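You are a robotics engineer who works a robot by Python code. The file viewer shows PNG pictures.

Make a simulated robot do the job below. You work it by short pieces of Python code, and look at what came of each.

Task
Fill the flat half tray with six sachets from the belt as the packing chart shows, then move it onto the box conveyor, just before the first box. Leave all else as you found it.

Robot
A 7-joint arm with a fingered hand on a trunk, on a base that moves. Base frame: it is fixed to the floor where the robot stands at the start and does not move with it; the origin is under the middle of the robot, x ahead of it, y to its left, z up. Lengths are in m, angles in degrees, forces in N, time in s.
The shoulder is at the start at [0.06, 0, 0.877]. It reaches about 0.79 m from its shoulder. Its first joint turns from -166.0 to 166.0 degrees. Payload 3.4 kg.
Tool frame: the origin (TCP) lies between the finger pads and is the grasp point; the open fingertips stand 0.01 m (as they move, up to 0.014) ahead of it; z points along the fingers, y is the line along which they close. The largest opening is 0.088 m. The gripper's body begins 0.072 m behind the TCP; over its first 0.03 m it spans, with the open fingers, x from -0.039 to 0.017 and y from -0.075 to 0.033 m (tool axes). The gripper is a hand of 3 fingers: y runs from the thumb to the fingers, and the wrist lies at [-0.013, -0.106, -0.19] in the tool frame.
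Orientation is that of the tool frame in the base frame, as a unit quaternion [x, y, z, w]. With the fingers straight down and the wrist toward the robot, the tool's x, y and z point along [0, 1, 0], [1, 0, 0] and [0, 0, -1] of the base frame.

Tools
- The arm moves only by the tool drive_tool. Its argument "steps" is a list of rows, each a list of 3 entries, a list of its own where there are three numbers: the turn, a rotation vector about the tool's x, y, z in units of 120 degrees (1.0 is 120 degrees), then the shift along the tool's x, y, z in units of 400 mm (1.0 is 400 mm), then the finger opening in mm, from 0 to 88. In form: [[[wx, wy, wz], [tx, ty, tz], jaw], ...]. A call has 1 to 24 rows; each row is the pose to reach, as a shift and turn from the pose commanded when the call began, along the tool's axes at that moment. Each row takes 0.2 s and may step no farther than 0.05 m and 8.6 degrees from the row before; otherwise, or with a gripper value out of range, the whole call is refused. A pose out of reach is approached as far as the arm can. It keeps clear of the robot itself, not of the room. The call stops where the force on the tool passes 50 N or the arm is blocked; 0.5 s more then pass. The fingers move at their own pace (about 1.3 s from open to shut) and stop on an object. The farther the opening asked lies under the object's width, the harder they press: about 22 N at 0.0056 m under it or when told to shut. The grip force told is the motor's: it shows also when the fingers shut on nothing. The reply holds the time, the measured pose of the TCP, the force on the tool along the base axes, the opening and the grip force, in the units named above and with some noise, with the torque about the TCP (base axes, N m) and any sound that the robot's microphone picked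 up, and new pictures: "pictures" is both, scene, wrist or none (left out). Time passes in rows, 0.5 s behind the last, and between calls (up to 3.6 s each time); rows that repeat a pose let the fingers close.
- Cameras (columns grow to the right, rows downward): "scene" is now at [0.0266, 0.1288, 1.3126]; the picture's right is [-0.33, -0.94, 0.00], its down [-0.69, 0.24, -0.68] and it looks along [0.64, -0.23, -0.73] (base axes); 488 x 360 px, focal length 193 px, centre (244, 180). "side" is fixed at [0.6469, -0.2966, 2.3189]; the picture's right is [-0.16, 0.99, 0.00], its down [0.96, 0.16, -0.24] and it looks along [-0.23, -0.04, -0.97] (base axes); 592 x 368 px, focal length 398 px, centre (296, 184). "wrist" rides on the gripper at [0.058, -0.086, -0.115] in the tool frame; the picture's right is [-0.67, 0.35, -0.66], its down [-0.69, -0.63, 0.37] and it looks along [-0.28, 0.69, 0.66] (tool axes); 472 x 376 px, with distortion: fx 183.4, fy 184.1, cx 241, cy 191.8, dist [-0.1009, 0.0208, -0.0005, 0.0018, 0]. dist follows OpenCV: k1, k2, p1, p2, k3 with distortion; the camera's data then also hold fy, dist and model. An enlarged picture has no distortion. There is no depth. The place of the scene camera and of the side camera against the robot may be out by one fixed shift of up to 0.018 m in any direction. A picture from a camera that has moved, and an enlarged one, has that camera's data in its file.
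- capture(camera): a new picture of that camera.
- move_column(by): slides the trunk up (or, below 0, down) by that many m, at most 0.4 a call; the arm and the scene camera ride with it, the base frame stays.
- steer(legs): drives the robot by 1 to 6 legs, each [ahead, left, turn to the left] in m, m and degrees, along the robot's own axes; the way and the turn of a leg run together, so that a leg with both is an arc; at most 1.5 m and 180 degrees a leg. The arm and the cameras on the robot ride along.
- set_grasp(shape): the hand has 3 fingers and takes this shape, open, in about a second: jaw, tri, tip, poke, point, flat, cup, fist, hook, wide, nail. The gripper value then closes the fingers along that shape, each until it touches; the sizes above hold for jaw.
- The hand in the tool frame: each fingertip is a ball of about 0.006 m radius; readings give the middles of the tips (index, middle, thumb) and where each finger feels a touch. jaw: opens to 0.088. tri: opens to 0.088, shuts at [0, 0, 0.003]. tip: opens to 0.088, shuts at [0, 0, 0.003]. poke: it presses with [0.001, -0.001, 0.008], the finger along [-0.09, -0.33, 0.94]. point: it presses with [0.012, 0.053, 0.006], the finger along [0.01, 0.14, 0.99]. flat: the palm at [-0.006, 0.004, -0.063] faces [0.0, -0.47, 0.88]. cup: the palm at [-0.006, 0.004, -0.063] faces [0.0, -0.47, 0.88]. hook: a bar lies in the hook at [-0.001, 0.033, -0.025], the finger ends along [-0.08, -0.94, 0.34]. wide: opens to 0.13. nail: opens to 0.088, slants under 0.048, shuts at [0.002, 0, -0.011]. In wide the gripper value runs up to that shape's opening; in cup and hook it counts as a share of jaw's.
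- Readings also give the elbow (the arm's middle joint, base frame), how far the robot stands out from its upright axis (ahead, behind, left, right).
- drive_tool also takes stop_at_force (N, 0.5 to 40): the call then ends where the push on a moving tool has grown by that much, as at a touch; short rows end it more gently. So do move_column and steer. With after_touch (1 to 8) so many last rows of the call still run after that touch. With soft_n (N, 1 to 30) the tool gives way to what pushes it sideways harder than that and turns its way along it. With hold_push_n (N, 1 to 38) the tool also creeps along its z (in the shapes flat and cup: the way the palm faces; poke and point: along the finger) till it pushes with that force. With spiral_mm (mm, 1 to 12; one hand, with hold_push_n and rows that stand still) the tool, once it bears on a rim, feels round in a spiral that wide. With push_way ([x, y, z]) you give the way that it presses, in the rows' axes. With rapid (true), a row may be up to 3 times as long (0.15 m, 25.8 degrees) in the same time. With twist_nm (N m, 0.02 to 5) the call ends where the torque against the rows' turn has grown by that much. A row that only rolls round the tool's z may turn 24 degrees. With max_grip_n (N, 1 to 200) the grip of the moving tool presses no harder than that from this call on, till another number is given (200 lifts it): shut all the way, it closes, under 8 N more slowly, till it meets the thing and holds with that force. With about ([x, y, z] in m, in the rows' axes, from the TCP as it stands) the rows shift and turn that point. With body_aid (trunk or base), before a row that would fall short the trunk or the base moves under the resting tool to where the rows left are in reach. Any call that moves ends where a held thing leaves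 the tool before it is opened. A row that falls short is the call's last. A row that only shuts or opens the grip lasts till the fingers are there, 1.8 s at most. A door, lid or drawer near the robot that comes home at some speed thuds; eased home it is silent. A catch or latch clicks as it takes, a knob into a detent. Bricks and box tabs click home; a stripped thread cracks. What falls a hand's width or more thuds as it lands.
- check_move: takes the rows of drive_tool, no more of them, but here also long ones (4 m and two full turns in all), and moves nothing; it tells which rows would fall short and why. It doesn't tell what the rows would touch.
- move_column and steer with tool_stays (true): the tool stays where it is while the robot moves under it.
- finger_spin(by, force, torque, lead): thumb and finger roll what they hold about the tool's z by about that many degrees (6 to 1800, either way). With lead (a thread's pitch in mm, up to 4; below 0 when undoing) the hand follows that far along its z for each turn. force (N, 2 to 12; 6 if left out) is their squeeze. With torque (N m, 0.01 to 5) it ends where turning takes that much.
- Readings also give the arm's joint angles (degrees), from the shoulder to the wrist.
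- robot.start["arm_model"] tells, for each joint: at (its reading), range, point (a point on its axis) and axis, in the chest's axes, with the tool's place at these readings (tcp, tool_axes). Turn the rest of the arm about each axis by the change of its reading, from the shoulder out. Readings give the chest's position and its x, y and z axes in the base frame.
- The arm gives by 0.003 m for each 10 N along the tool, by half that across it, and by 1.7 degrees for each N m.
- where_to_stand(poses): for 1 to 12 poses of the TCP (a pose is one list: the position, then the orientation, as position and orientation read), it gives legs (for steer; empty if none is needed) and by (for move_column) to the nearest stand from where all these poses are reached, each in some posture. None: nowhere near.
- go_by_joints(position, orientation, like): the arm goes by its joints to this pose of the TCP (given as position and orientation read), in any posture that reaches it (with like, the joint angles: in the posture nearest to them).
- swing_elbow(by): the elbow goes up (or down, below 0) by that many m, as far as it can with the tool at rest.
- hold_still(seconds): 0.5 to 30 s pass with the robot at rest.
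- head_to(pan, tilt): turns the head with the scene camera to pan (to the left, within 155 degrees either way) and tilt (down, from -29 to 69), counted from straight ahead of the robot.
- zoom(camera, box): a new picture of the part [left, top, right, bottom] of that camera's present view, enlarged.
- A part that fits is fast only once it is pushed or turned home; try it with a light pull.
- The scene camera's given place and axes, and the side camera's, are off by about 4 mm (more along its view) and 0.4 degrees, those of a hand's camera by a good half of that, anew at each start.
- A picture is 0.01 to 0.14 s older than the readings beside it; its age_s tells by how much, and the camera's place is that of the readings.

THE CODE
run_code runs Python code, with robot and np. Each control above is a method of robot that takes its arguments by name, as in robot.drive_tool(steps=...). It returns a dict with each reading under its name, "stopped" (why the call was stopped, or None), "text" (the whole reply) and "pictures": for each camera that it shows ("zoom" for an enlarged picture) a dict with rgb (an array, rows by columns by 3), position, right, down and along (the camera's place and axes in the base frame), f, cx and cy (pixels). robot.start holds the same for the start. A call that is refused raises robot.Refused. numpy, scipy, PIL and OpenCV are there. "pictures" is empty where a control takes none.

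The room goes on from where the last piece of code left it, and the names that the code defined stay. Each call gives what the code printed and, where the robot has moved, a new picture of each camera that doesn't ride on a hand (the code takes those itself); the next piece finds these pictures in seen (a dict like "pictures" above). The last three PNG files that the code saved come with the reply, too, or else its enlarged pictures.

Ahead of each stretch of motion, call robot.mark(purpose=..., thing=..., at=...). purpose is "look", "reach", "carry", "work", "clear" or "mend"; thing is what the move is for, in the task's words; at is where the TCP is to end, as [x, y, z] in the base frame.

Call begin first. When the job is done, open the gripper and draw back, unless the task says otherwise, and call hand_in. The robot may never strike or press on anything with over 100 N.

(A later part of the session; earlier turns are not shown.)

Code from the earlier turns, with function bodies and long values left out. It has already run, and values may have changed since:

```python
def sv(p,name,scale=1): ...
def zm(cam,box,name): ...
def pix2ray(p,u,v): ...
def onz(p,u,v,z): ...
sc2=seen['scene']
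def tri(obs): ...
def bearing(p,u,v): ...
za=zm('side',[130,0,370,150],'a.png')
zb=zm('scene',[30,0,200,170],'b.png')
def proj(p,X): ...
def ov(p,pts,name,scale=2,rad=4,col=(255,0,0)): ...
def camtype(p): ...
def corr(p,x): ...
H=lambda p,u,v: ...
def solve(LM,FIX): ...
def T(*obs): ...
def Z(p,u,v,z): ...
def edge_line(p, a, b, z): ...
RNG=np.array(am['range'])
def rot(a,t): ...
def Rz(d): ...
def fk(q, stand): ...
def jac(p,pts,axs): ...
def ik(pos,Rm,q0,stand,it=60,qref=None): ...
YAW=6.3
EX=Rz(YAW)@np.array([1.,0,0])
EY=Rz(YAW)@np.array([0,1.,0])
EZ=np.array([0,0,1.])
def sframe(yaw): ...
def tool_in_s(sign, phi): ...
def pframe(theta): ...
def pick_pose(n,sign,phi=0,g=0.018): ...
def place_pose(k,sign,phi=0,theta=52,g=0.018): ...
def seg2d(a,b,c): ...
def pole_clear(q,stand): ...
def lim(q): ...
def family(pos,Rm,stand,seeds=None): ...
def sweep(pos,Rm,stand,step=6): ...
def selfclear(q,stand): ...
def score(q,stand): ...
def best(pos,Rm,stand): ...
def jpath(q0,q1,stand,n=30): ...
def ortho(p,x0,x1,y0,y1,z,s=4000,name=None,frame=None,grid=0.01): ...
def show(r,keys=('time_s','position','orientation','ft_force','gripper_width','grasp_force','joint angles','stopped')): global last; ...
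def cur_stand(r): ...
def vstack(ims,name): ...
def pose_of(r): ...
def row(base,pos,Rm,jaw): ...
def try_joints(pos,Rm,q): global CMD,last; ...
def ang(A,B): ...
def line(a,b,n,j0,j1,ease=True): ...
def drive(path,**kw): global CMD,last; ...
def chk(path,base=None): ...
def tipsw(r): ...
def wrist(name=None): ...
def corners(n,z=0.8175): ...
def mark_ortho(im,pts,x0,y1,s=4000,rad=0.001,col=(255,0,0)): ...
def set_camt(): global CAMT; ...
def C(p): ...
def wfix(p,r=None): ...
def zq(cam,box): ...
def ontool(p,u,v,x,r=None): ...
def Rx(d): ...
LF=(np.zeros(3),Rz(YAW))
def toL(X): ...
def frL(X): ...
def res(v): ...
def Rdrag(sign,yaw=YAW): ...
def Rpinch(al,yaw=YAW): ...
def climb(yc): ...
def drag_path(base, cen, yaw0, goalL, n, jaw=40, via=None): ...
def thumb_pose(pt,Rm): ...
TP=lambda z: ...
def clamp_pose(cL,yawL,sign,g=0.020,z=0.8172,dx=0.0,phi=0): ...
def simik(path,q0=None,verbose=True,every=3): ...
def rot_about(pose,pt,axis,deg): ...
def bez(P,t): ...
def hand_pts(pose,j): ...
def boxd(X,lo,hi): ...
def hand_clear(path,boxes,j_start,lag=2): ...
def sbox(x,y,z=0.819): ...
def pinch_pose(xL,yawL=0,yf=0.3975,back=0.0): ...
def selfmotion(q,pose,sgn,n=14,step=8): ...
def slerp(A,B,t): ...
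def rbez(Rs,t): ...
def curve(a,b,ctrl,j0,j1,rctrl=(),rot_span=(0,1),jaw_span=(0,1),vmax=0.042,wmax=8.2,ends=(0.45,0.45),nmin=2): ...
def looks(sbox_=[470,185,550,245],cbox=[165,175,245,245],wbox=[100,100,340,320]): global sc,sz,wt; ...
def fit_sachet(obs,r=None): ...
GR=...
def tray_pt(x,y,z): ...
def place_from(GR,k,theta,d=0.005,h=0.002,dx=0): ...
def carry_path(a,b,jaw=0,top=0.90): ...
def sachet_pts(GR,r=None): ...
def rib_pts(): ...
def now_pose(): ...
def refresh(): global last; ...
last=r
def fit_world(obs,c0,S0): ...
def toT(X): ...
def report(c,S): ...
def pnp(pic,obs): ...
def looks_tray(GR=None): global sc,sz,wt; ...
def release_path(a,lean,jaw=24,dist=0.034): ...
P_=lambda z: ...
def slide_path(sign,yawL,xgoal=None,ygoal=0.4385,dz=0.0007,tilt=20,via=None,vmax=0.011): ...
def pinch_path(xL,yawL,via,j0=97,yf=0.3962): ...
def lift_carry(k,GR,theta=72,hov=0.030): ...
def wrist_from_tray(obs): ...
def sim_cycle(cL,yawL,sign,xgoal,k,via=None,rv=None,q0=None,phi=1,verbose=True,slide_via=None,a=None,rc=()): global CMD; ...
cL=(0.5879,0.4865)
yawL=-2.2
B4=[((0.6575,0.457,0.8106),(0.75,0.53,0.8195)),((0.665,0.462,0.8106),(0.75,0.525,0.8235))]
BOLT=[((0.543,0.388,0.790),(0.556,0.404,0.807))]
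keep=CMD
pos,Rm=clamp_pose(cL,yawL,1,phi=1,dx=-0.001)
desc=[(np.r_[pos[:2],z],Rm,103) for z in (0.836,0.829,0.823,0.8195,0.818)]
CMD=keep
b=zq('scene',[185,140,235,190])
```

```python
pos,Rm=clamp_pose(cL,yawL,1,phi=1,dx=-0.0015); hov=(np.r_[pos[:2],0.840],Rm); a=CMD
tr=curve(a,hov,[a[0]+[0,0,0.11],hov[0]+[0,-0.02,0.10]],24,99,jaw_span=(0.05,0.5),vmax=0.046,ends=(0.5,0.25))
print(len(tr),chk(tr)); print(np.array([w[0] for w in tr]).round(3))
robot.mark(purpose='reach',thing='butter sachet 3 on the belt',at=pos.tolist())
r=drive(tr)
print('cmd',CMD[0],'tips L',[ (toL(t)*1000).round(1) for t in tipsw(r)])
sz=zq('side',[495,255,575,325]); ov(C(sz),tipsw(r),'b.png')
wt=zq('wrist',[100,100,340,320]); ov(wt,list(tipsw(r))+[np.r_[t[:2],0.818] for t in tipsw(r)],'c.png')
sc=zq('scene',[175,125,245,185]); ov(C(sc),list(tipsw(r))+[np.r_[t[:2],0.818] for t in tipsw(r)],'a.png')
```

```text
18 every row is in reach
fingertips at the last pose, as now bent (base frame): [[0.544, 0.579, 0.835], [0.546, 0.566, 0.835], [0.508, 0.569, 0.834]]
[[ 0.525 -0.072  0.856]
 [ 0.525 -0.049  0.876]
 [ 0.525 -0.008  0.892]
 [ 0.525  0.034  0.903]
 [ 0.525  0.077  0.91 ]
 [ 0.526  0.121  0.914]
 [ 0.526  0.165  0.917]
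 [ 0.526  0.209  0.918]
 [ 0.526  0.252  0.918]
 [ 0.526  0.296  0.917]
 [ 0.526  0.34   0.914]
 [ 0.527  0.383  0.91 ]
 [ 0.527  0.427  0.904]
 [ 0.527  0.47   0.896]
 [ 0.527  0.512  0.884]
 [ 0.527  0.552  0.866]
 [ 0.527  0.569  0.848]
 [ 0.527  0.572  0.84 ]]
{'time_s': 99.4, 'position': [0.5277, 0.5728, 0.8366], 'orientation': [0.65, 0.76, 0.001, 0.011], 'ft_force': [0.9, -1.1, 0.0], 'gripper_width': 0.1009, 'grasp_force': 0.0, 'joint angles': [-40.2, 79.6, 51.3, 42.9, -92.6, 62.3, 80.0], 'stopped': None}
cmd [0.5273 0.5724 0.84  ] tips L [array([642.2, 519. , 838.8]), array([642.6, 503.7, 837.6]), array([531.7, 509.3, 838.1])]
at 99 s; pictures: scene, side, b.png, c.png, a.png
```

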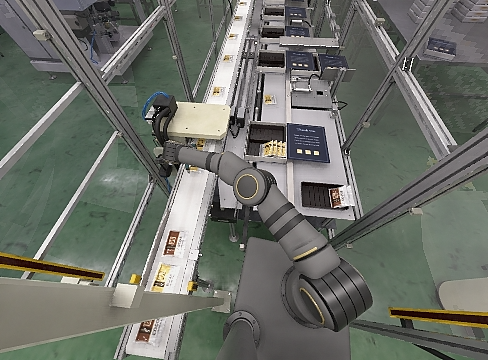

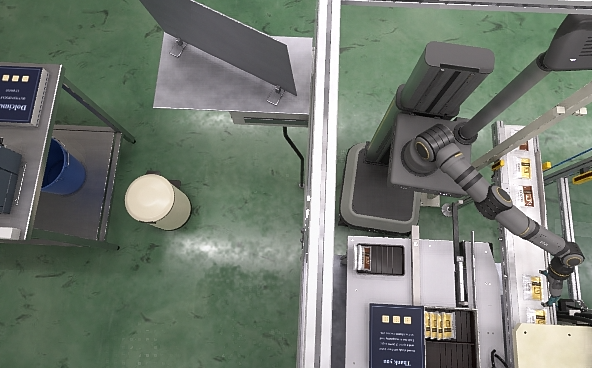

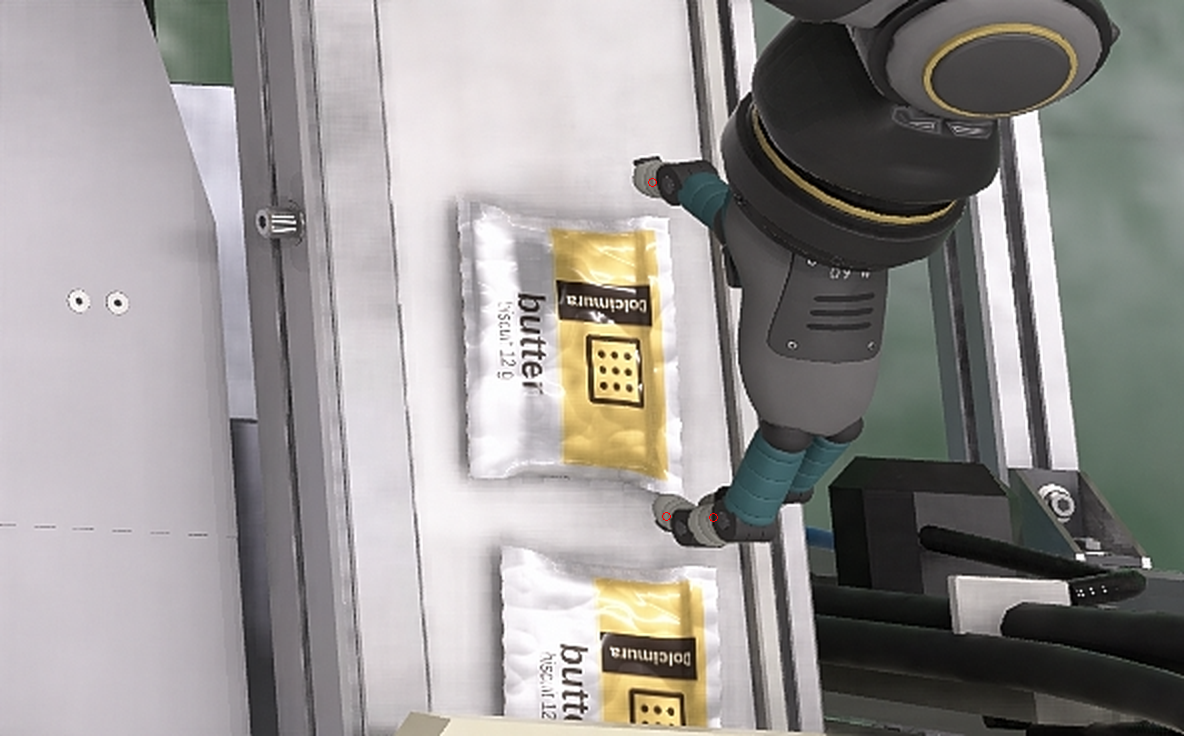

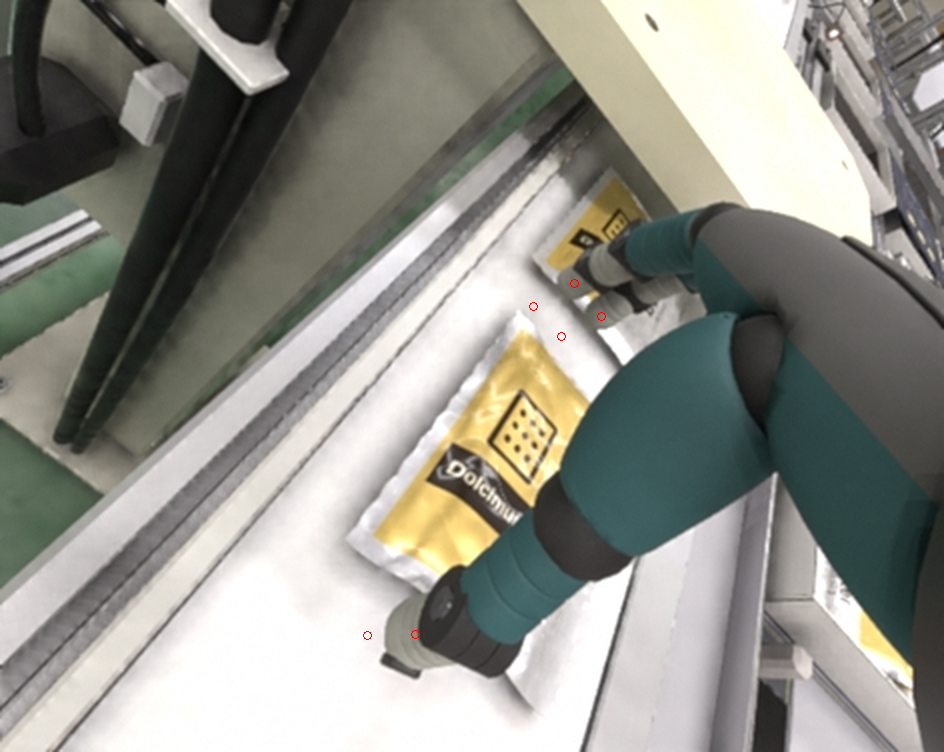

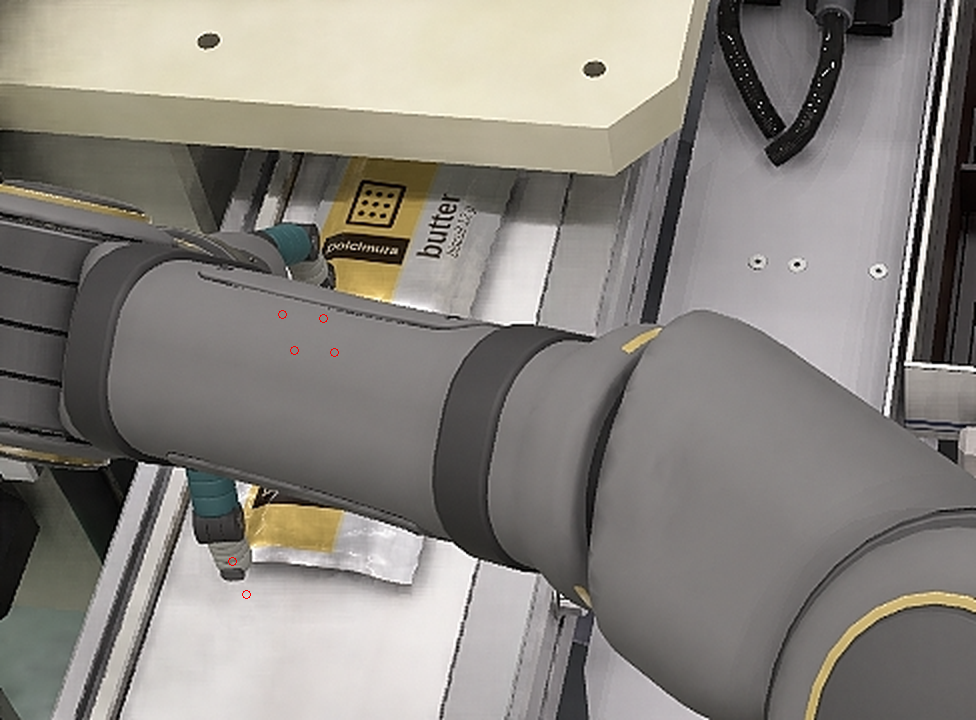

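```python
xy=CMD[0][:2]+(EX*0.002-EY*0.002)[:2]; Rm=CMD[1]
desc=[(np.r_[CMD[0][:2]+(xy-CMD[0][:2])*f,z],Rm,103) for f,z in ((0.5,0.837),(1,0.831),(1,0.8255),(1,0.8222),(1,0.821))]
r=drive(desc)
print('tips L',[ (toL(t)*1000).round(1) for t in tipsw(r)],r.get('finger_touch') or [k for k in r])
sz=zq('side',[505,265,565,315]); ov(C(sz),tipsw(r),'b.png')
wt=zq('wrist',[140,130,320,310]); ov(wt,list(tipsw(r)),'c.png')
```

```text
{'time_s': 101.3, 'position': [0.5298, 0.5695, 0.8178], 'orientation': [0.65, 0.76, 0.0, 0.012], 'ft_force': [0.6, -0.4, -0.5], 'gripper_width': 0.1033, 'grasp_force': 0.2, 'joint angles': [-39.2, 83.0, 54.1, 42.3, -97.1, 61.8, 80.8], 'stopped': None}
tips L [array([645.5, 515.8, 820.4]), array([646.3, 501.9, 820. ]), array([531.2, 505.5, 820.1])] ['stopped', 'text', 'time_s', 'position', 'orientation', 'ft_force', 'ft_torque', 'gripper_width', 'grasp_force', 'shape', 'fingertips', 'joint angles', 'elbow', "joints allow a turn about the tool's z of", 'trunk travel left (down, up)', 'robot x, y, heading', 'stands out', 'chest position', 'chest axes', 'head pan, tilt', 'pictures']
at 101 s; pictures: scene, side, b.png, c.png
```

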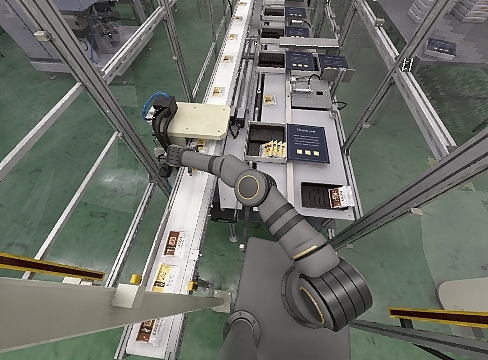

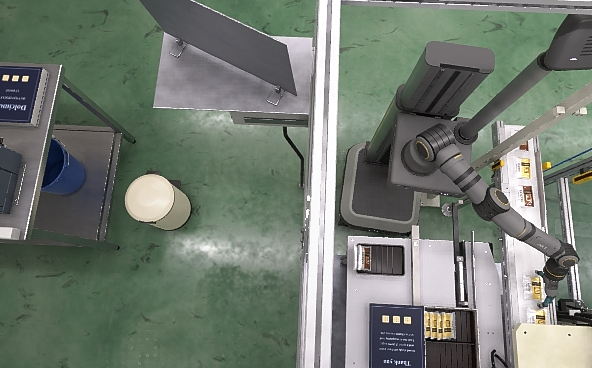

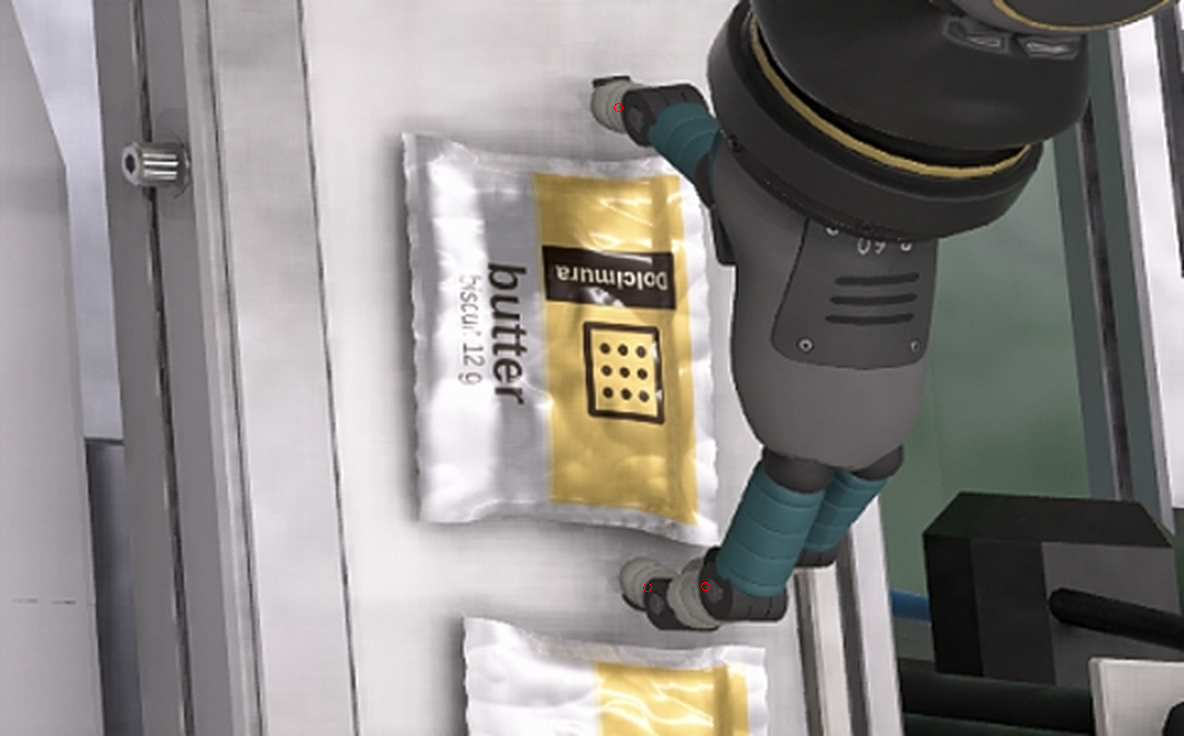

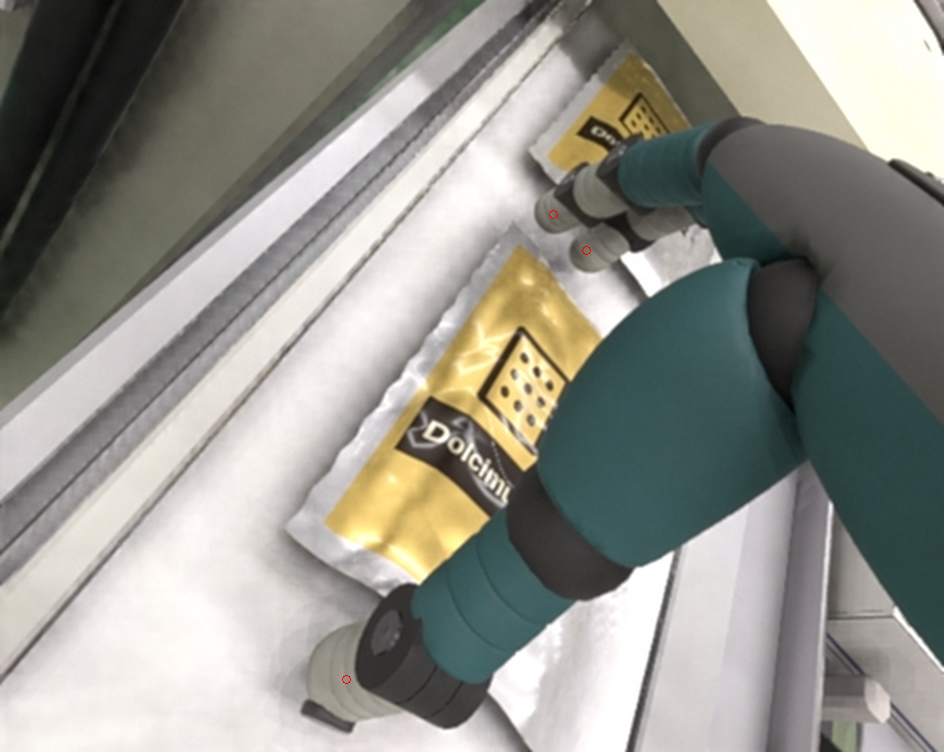

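```python
p=CMD[0]+[0,0,0.0003]
r=drive([(p,CMD[1],80)]*3,max_grip_n=3)
print(r['text'][:900])
print('tips L',[ (toL(t)*1000).round(1) for t in tipsw(r)])
sz=zq('side',[505,265,565,315]); ov(C(sz),tipsw(r),'b.png')
wt=zq('wrist',[140,130,320,310]); ov(wt,list(tipsw(r)),'c.png')
```

```text
{'time_s': 102.5, 'position': [0.5295, 0.5691, 0.8193], 'orientation': [0.65, 0.76, 0.0, 0.012], 'ft_force': [-0.9, 0.5, 1.2], 'gripper_width': 0.0909, 'grasp_force': 3.3, 'joint angles': [-39.1, 82.7, 54.0, 42.9, -97.2, 61.8, 81.2], 'stopped': None}
time_s: 102.5
position: [0.5295, 0.5691, 0.8193]
orientation: [0.65, 0.76, 0.0, 0.012]
ft_force: [-0.9, 0.5, 1.2]
mean force: [0.03, 0.31, 1.08]
ft_torque: [0.02, -0.03, -0.01]
gripper_width: 0.0909
grasp_force: 3.3
shape: wide
fingertips: [[0.0049, 0.0497, 0.0011], [-0.0093, 0.0505, 0.0019], [0.0001, -0.0519, 0.001]]
touch: [[0.0057, 0.0467, 0.0042], -, [-0.0019, -0.0472, 0.0021]]
joint angles: [-39.1, 82.7, 54.0, 42.9, -97.2, 61.8, 81.2]
elbow: [0.3147, 0.2603, 1.0834]
joints allow a turn about the tool's z of: [10.0, -80.0]
trunk travel left (down, up): [-0.543, 0.047]
robot x, y, heading: [0.0706, 0.0724, -0.0]
stands out: [0.526, 0.279, 0.559, 0.279]
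chest position: [0.0686, 0.0757, 1.0715]
chest axes: [[1.0, 0.0, 0.0003], [0.0, 1.0, -0.0013], [-0.0003, 0.0013, 1.0]]
head pan, tilt: [11.9, 57.9]
tips L [array([638.2, 514.7, 818.9]), array([639.6, 500.6, 818.4]), array([536.9, 505.3, 817.5])]
at 103 s; pictures: scene, side, b.png, c.png
```

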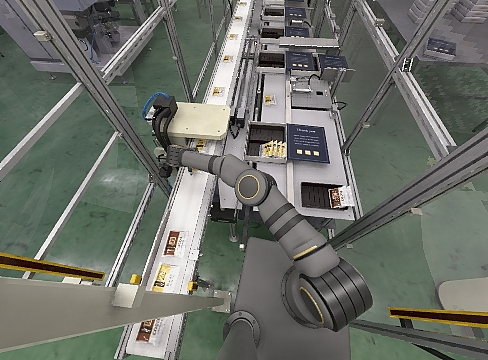

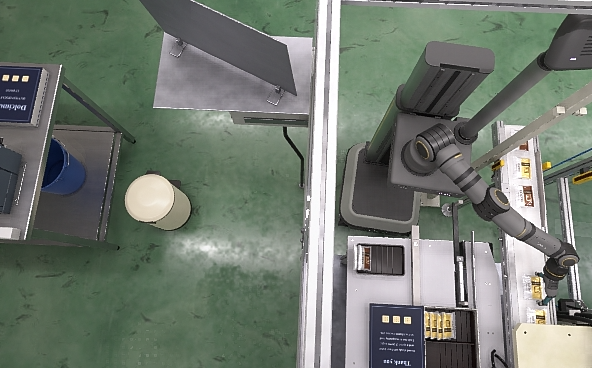

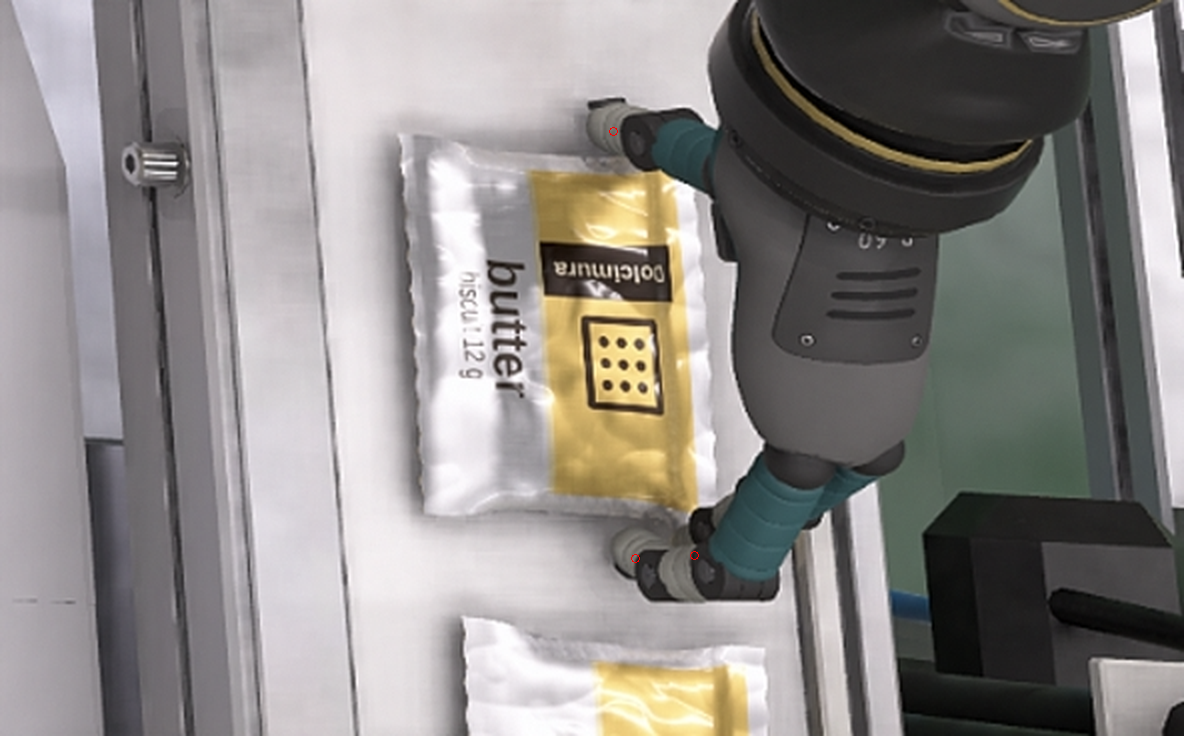

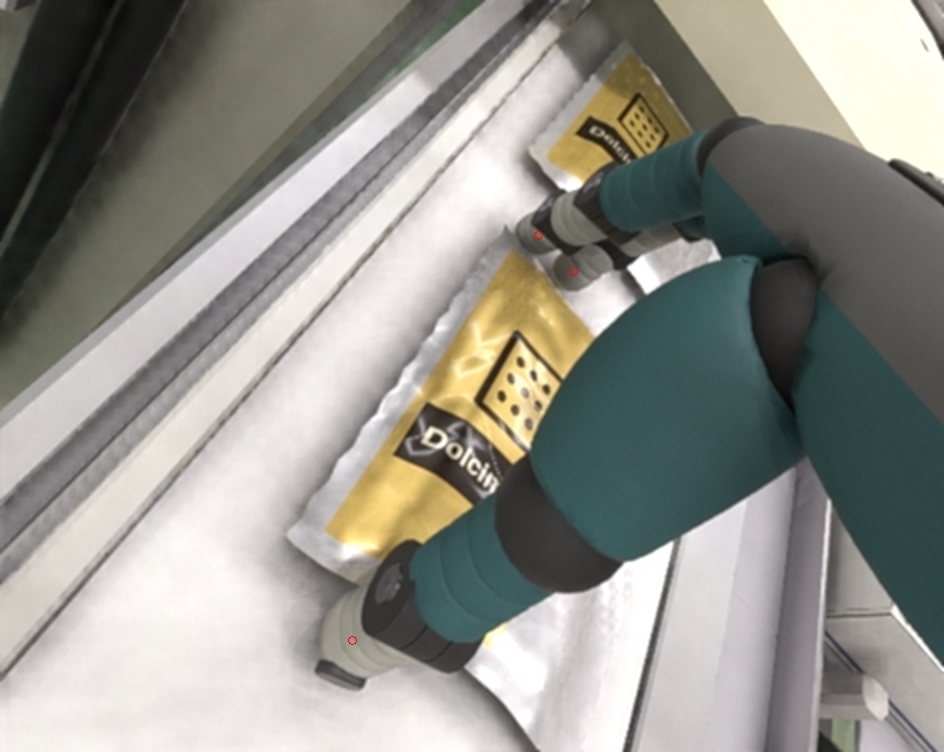

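```python
pts=[toL(Z(sz,u,v,0.818)) if False else toL(onz(C(sz),u/2,v/2,0.818)) for u,v in ((399,135),(427,515))]
print(np.round(pts,4),np.degrees(np.arctan2(pts[1][1]-pts[0][1],pts[1][0]-pts[0][0])))
print(CMD[0],toL(CMD[0]))
```

```text
[[0.5404 0.4515 0.818 ]
 [0.6318 0.4506 0.818 ]] -0.534089841120633
[0.5295 0.5706 0.8213] [0.5889 0.509  0.8213]
at 103 s; pictures: none, as the robot has not moved
```

```python
pull,fl=slide_path(1,-0.5,xgoal=0.589,dz=0.0002)
print(chk(pull+fl))
robot.mark(purpose='work',thing='butter sachet 3: slide it over the belt edge',at=pull[-1][0].tolist())
r=drive(pull+fl,max_grip_n=3)
sz=zq('side',[490,258,560,318])
ortho(sz,0.51,0.68,0.36,0.50,0.819,s=6000,frame=LF,grid=0.005,name='b.png')
wt=zq('wrist',[100,100,340,320]); sv(wt,'c.png',2)
```

```text
every row is in reach
fingertips at the last pose, as now bent (base frame): [[0.584, 0.516, 0.848], [0.588, 0.503, 0.844], [0.485, 0.495, 0.844]]
{'time_s': 110.6, 'position': [0.5357, 0.5038, 0.8466], 'orientation': [0.638, 0.752, 0.121, -0.114], 'ft_force': [0.1, -0.4, 0.8], 'gripper_width': 0.0926, 'grasp_force': 0.1, 'joint angles': [-10.4, 64.6, 54.1, 87.7, -110.3, 40.9, 113.2], 'stopped': None}
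at 111 s; pictures: scene, side, b.png, c.png
```

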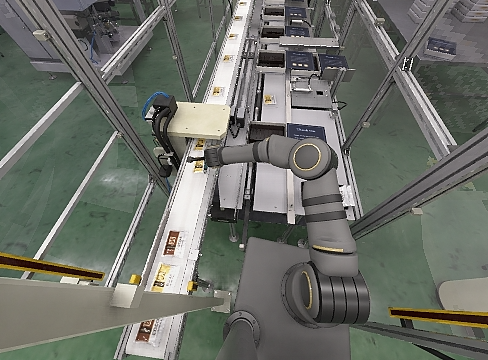

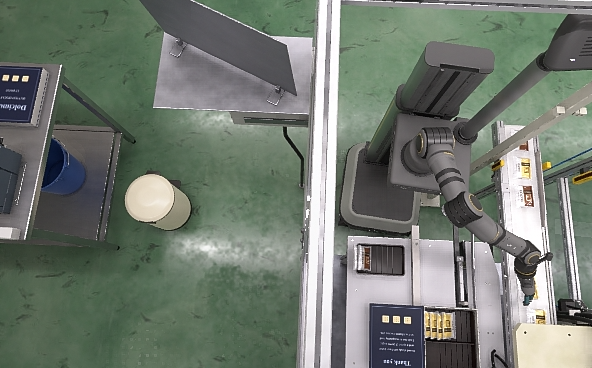

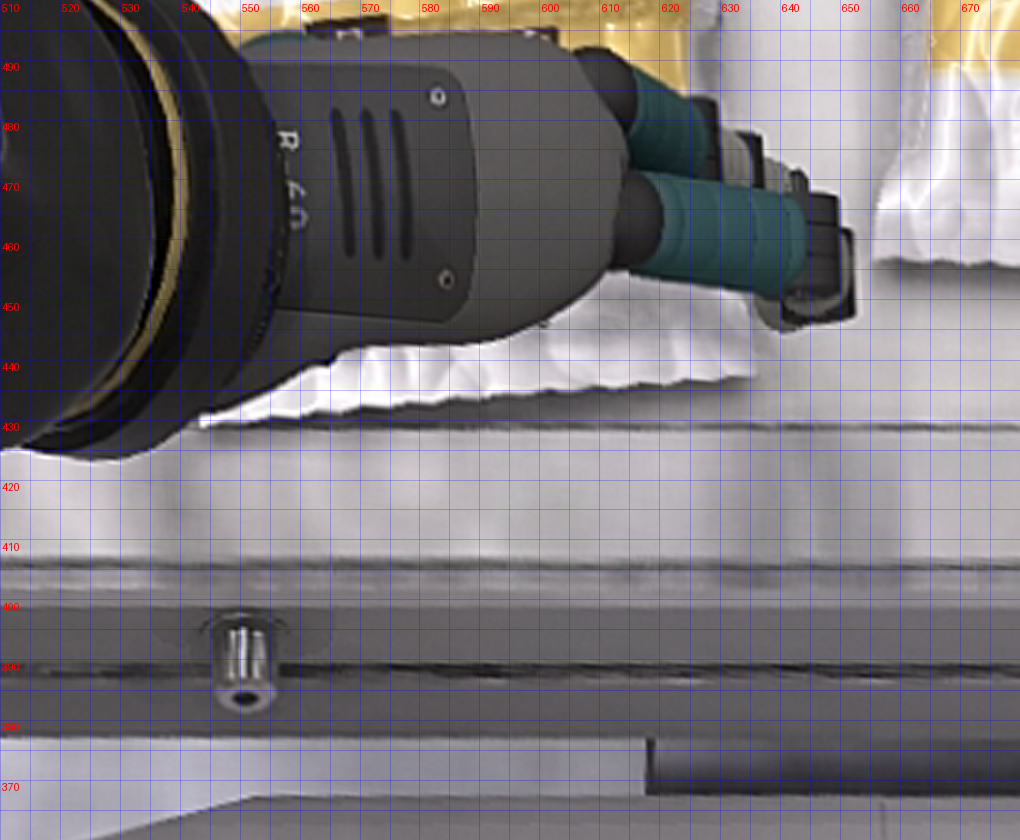

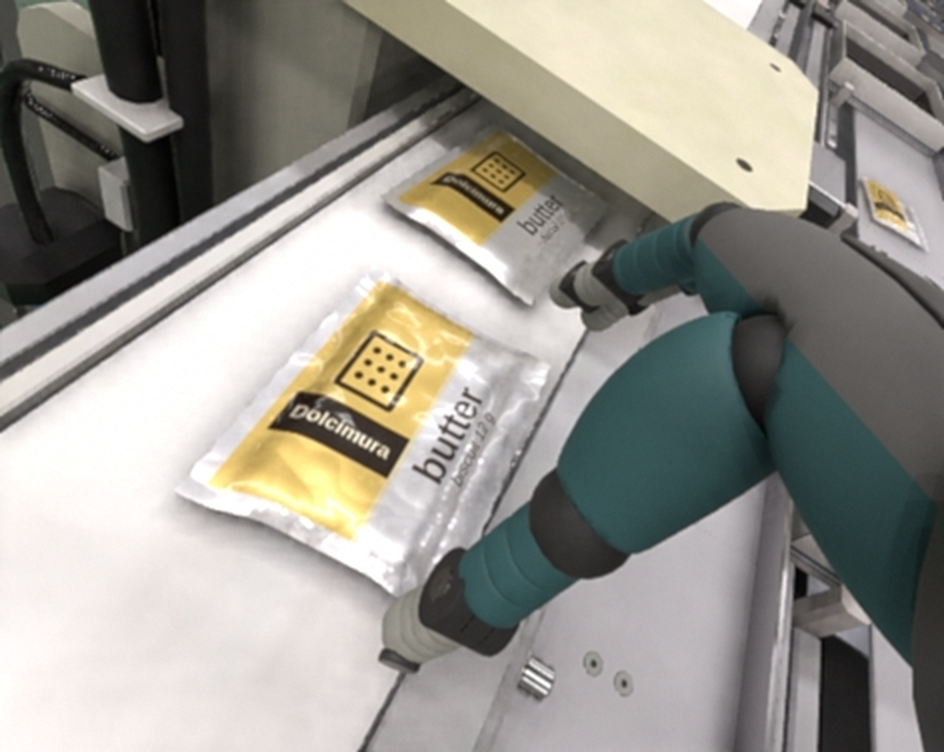

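```python
print('cmd',CMD[0],'read',last['position'],'ang',ang(CMD[1],pose_of(last)[1]))
pts=[toL(onz(wt,u/2,v/2,0.8163)) for u,v in ((175,491),(372,268),(551,367))]; print(np.round(pts,4))
cL=(0.5860,0.4698); yawL=4.8
pos,Rm=clamp_pose(cL,yawL,1,phi=1,dx=0.0005); Rm=Rm@Rx(0.8)
hov=(np.r_[pos[:2],0.834],Rm)
tr=curve(CMD,hov,[np.r_[pos[:2],0.852]],100,103,vmax=0.02,wmax=6,rot_span=(0,0.7),ends=(0.6,0.6))
desc=[(np.r_[pos[:2],z],Rm,103) for z in (0.828,0.8235,0.8210,0.8203)]
sb=[((0.5415,0.433,0.8106),(0.632,0.507,0.822))]
print(len(tr),hand_clear(tr+desc,sb,93),hand_clear(tr+desc,B4,93))
print(chk(tr+desc))
```

```text
cmd [0.5366 0.5039 0.8489] read [0.5357, 0.5038, 0.8466] ang 0.16251933047784164
[[0.5383 0.5025 0.8163]
 [0.6297 0.5113 0.8163]
 [0.6372 0.4385 0.8163]]
6 [18 19 19 17 13  5  2  2  2  2] [24 23 23 22 19 13 10  6  3  3]
every row is in reach
fingertips at the last pose, as now bent (base frame): [[0.574, 0.574, 0.817], [0.58, 0.561, 0.817], [0.473, 0.539, 0.819]]
at 111 s; pictures: scene, side
```

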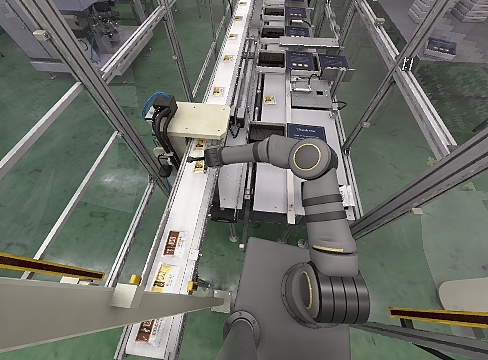

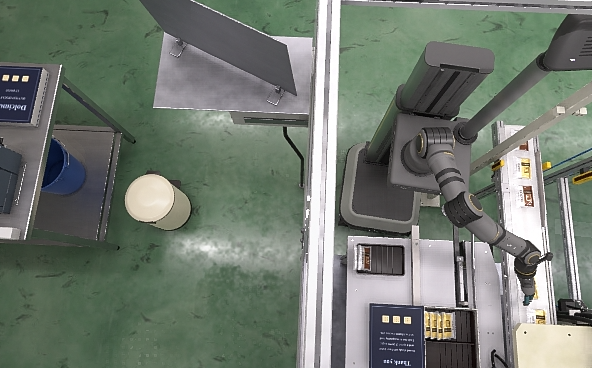

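```python
print(last['text'])
```

```text
time_s: 110.6
position: [0.5357, 0.5038, 0.8466]
orientation: [0.638, 0.752, 0.121, -0.114]
ft_force: [0.1, -0.4, 0.8]
ft_torque: [-0.04, -0.02, 0.04]
gripper_width: 0.0926
grasp_force: 0.1
shape: wide
fingertips: [[0.005, 0.0521, 0.0008], [-0.0088, 0.0537, 0.001], [-0.0006, -0.0548, -0.0007]]
joint angles: [-10.4, 64.6, 54.1, 87.7, -110.3, 40.9, 113.2]
elbow: [0.3657, 0.1448, 1.1615]
joints allow a turn about the tool's z of: [70.0, -110.0]
trunk travel left (down, up): [-0.543, 0.047]
robot x, y, heading: [0.0706, 0.0724, -0.0]
stands out: [0.535, 0.279, 0.451, 0.279]
chest position: [0.0691, 0.0743, 1.0689]
chest axes: [[1.0, 0.0, 0.0001], [0.0, 1.0, -0.0011], [-0.0001, 0.0011, 1.0]]
head pan, tilt: [11.9, 57.9]
at 111 s; pictures: none, as the robot has not moved
```

```python
pos,Rm=clamp_pose((0.5856,0.4698),yawL,1,phi=1,dx=0.0015,g=0.019); Rm=Rm@Rx(0.8)
hov=(np.r_[pos[:2],0.834],Rm)
tr=curve(CMD,hov,[np.r_[pos[:2],0.852]],100,103,vmax=0.02,wmax=6,rot_span=(0,0.7),ends=(0.6,0.6))
desc=[(np.r_[pos[:2],z],Rm,103) for z in (0.828,0.8235,0.8210,0.8203)]
robot.mark(purpose='mend',thing='butter sachet 3: take its ends again',at=desc[-1][0].tolist())
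r=drive(tr+desc)
print('tips L',[ (toL(t)*1000).round(1) for t in tipsw(r)])
ok=abs(r['ft_force'][2])<2.5 and r['position'][2]<0.8195
if ok:
    r=drive([(CMD[0],CMD[1],80)]*3,max_grip_n=3)
    print(r['text'][:600])
    print('tips L',[ (toL(t)*1000).round(1) for t in tipsw(r)])
sz=zq('side',[500,265,560,315]); ov(C(sz),tipsw(r),'b.png')
wt=zq('wrist',[140,130,320,310]); ov(wt,list(tipsw(r)),'c.png')
```

```text
{'time_s': 113.0, 'position': [0.524, 0.5544, 0.8181], 'orientation': [0.601, 0.799, -0.006, 0.007], 'ft_force': [0.3, 0.0, 0.0], 'gripper_width': 0.0983, 'grasp_force': 0.0, 'joint angles': [-32.4, 76.3, 50.9, 56.7, -94.7, 55.7, 80.3], 'stopped': None}
tips L [array([636.5, 508.2, 819.3]), array([640.3, 494.4, 819.2]), array([525.5, 483.8, 819.7])]
{'time_s': 114.1, 'position': [0.5268, 0.554, 0.8193], 'orientation': [0.601, 0.799, -0.007, 0.007], 'ft_force': [0.9, 0.5, 3.3], 'gripper_width': 0.0904, 'grasp_force': 2.7, 'joint angles': [-32.3, 76.2, 51.0, 56.5, -94.5, 55.8, 80.0], 'stopped': None}
time_s: 114.1
position: [0.5268, 0.554, 0.8193]
orientation: [0.601, 0.799, -0.007, 0.007]
ft_force: [0.9, 0.5, 3.3]
mean force: [0.79, 0.33, 1.39]
ft_torque: [-0.02, 0.05, -0.01]
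gripper_width: 0.0904
grasp_force: 2.7
shape: wide
fingertips: [[0.0048, 0.0448, 0.0044], [-0.0092, 0.0517, 0.002], [0.0006, -0.0533, -0.0001]]
touch: [[0.0052, 0.0411, 0.0039], -, [-0.0004, -0.0512, 0.0041]]
joint angles: [-32.3, 76.2, 51.0, 56.5, -94.5, 55.8, 80.0]
elbow: [0.3325, 0.2352, 1.1106]
joints allow a turn about the tool's z of: [20.0, -80.0]
trunk travel left (down, up): [-0.543, 0.047]
robot x, y, headi
tips L [array([627.7, 505.1, 814.7]), array([636.9, 492.5, 817.3]), array([531.8, 484.4, 819.5])]
at 114 s; pictures: scene, side, b.png, c.png
```

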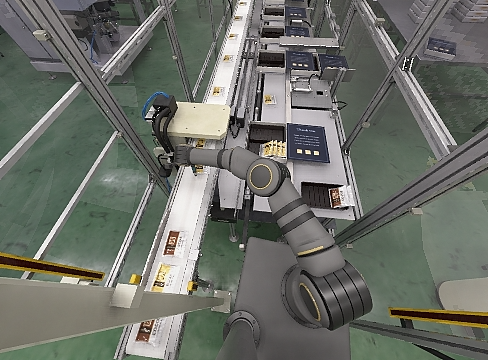

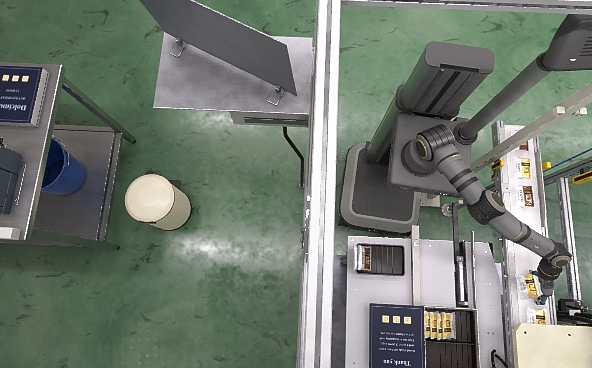

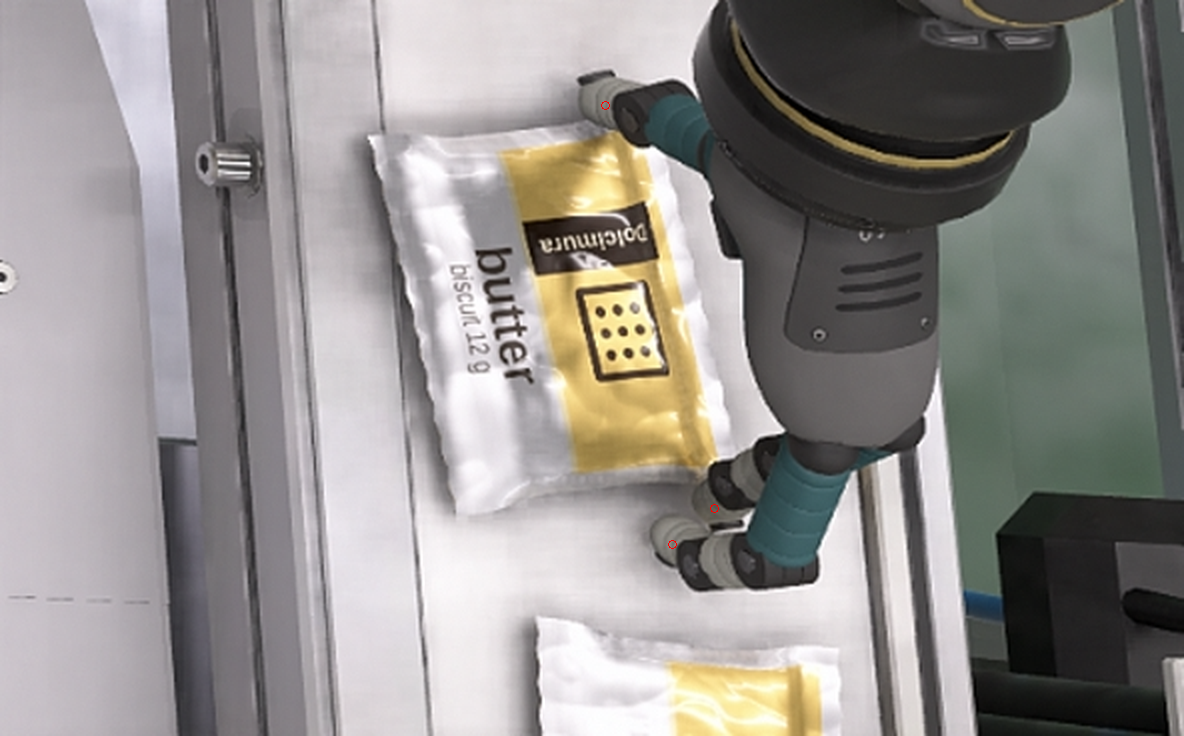

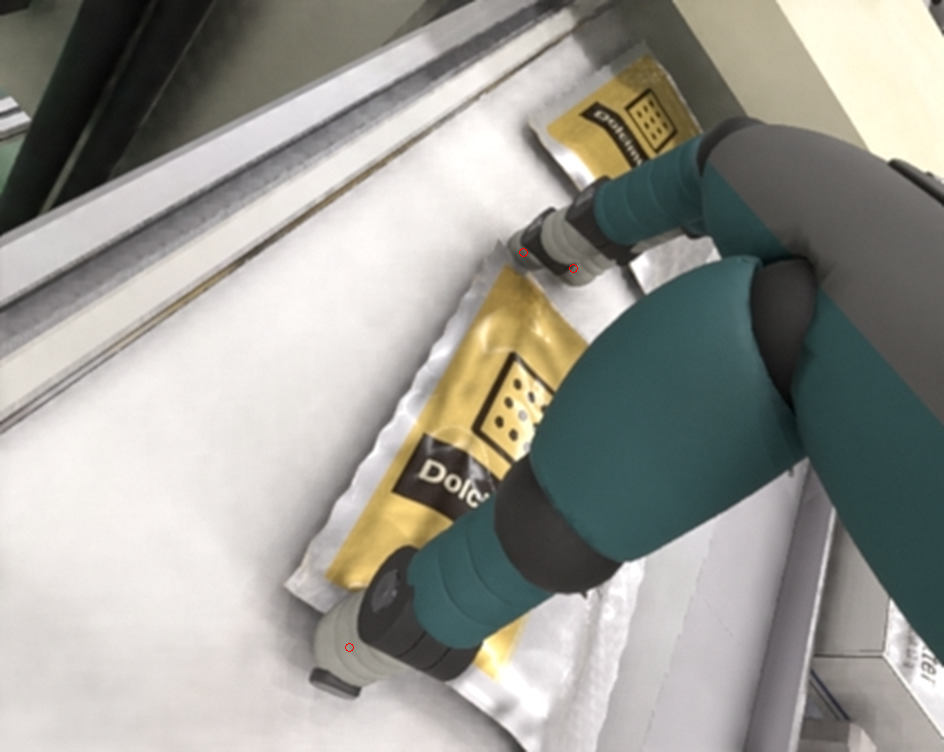

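```python
ortho(sz,0.51,0.68,0.41,0.54,0.8165,s=6000,frame=LF,grid=0.005,name='b.png')
pts=[toL(onz(C(sz),u/2,v/2,0.8162)) for u,v in ((369,137),(456,515))]; print(np.round(pts,4),np.degrees(np.arctan2(pts[1][1]-pts[0][1],pts[1][0]-pts[0][0])))
pw=[toL(onz(wt,u/2,v/2,0.8160)) for u,v in ((284,586),(501,240))]; print(np.round(pw,4),np.degrees(np.arctan2(pw[1][1]-pw[0][1],pw[1][0]-pw[0][0])))
print(CMD[0]); refresh()
```

```text
[[0.5421 0.4266 0.8162]
 [0.6324 0.4406 0.8162]] 8.852368450401581
[[0.532  0.4983 0.816 ]
 [0.6223 0.512  0.816 ]] 8.662094644097419
[0.5271 0.5545 0.8203]
at rest [0.5244 0.5544 0.8194] vs reading [-2.4  0.4  0.1] vs cmd [-2.6 -0.1 -0.9]
at 114 s; pictures: b.png
```

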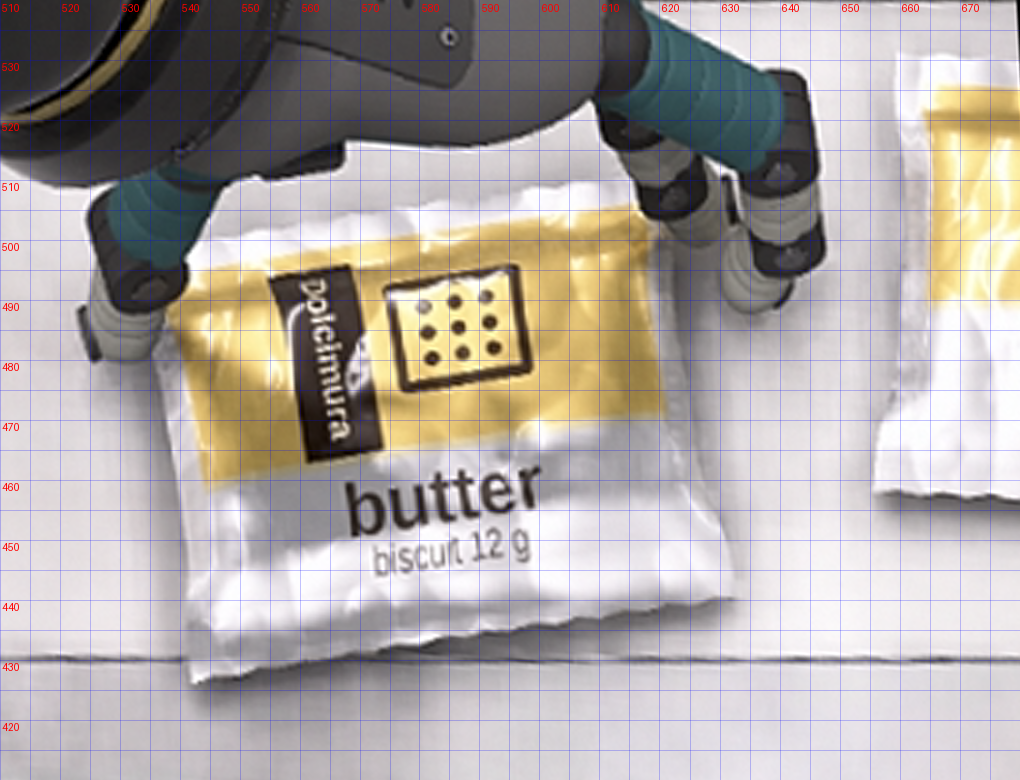

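```python
p0,M0=CMD; M1=M0@Rx(-0.45)
p1=p0-EX*0.0030+EY*0.0005; p1[2]=0.8183
rows=[(p0,M0,100),((p0+p1)/2,M1,100),(p1,M1,100)]+[(p1+EZ*0.0002,M1,80)]*3
r=drive(rows,max_grip_n=3)
print(r['text'][:560])
print('tips L',[ (toL(t)*1000).round(1) for t in tipsw(r)])
sz=zq('side',[500,265,560,315]); ortho(sz,0.51,0.68,0.41,0.54,0.8165,s=6000,frame=LF,grid=0.005,name='b.png')
wt=zq('wrist',[140,130,320,310]); ov(wt,list(tipsw(r)),'c.png')
```

```text
{'time_s': 117.0, 'position': [0.5231, 0.5548, 0.8183], 'orientation': [0.601, 0.799, -0.002, 0.012], 'ft_force': [0.2, 0.0, 3.6], 'gripper_width': 0.0802, 'grasp_force': 2.7, 'joint angles': [-32.6, 75.8, 50.3, 57.8, -95.6, 55.5, 81.9], 'stopped': None}
time_s: 117.0
position: [0.5231, 0.5548, 0.8183]
orientation: [0.601, 0.799, -0.002, 0.012]
ft_force: [0.2, 0.0, 3.6]
mean force: [1.24, 0.36, 2.94]
ft_torque: [-0.02, -0.13, -0.01]
gripper_width: 0.0802
grasp_force: 2.7
shape: wide
fingertips: [[0.0049, 0.0463, 0.003], [-0.0094, 0.0491, 0.003], [-0.0001, -0.0517, -0.0001]]
touch: [[0.004, 0.0429, 0.0038], [-0.0061, 0.0513, 0.0085], [0.0002, -0.0477, 0.0031]]
joint angles: [-32.6, 75.8, 50.3, 57.8, -95.6, 55.5, 81.9]
elbow: [0.332, 0.2332, 1.1151]
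joints allow a turn about the tool's z of: [20.0, -80.0]

tips L [array([625.7, 506.7, 815.7]), array([630.8, 493.1, 816.1]), array([529.9, 485.1, 817.8])]
at 117 s; pictures: scene, side, b.png, c.png
```

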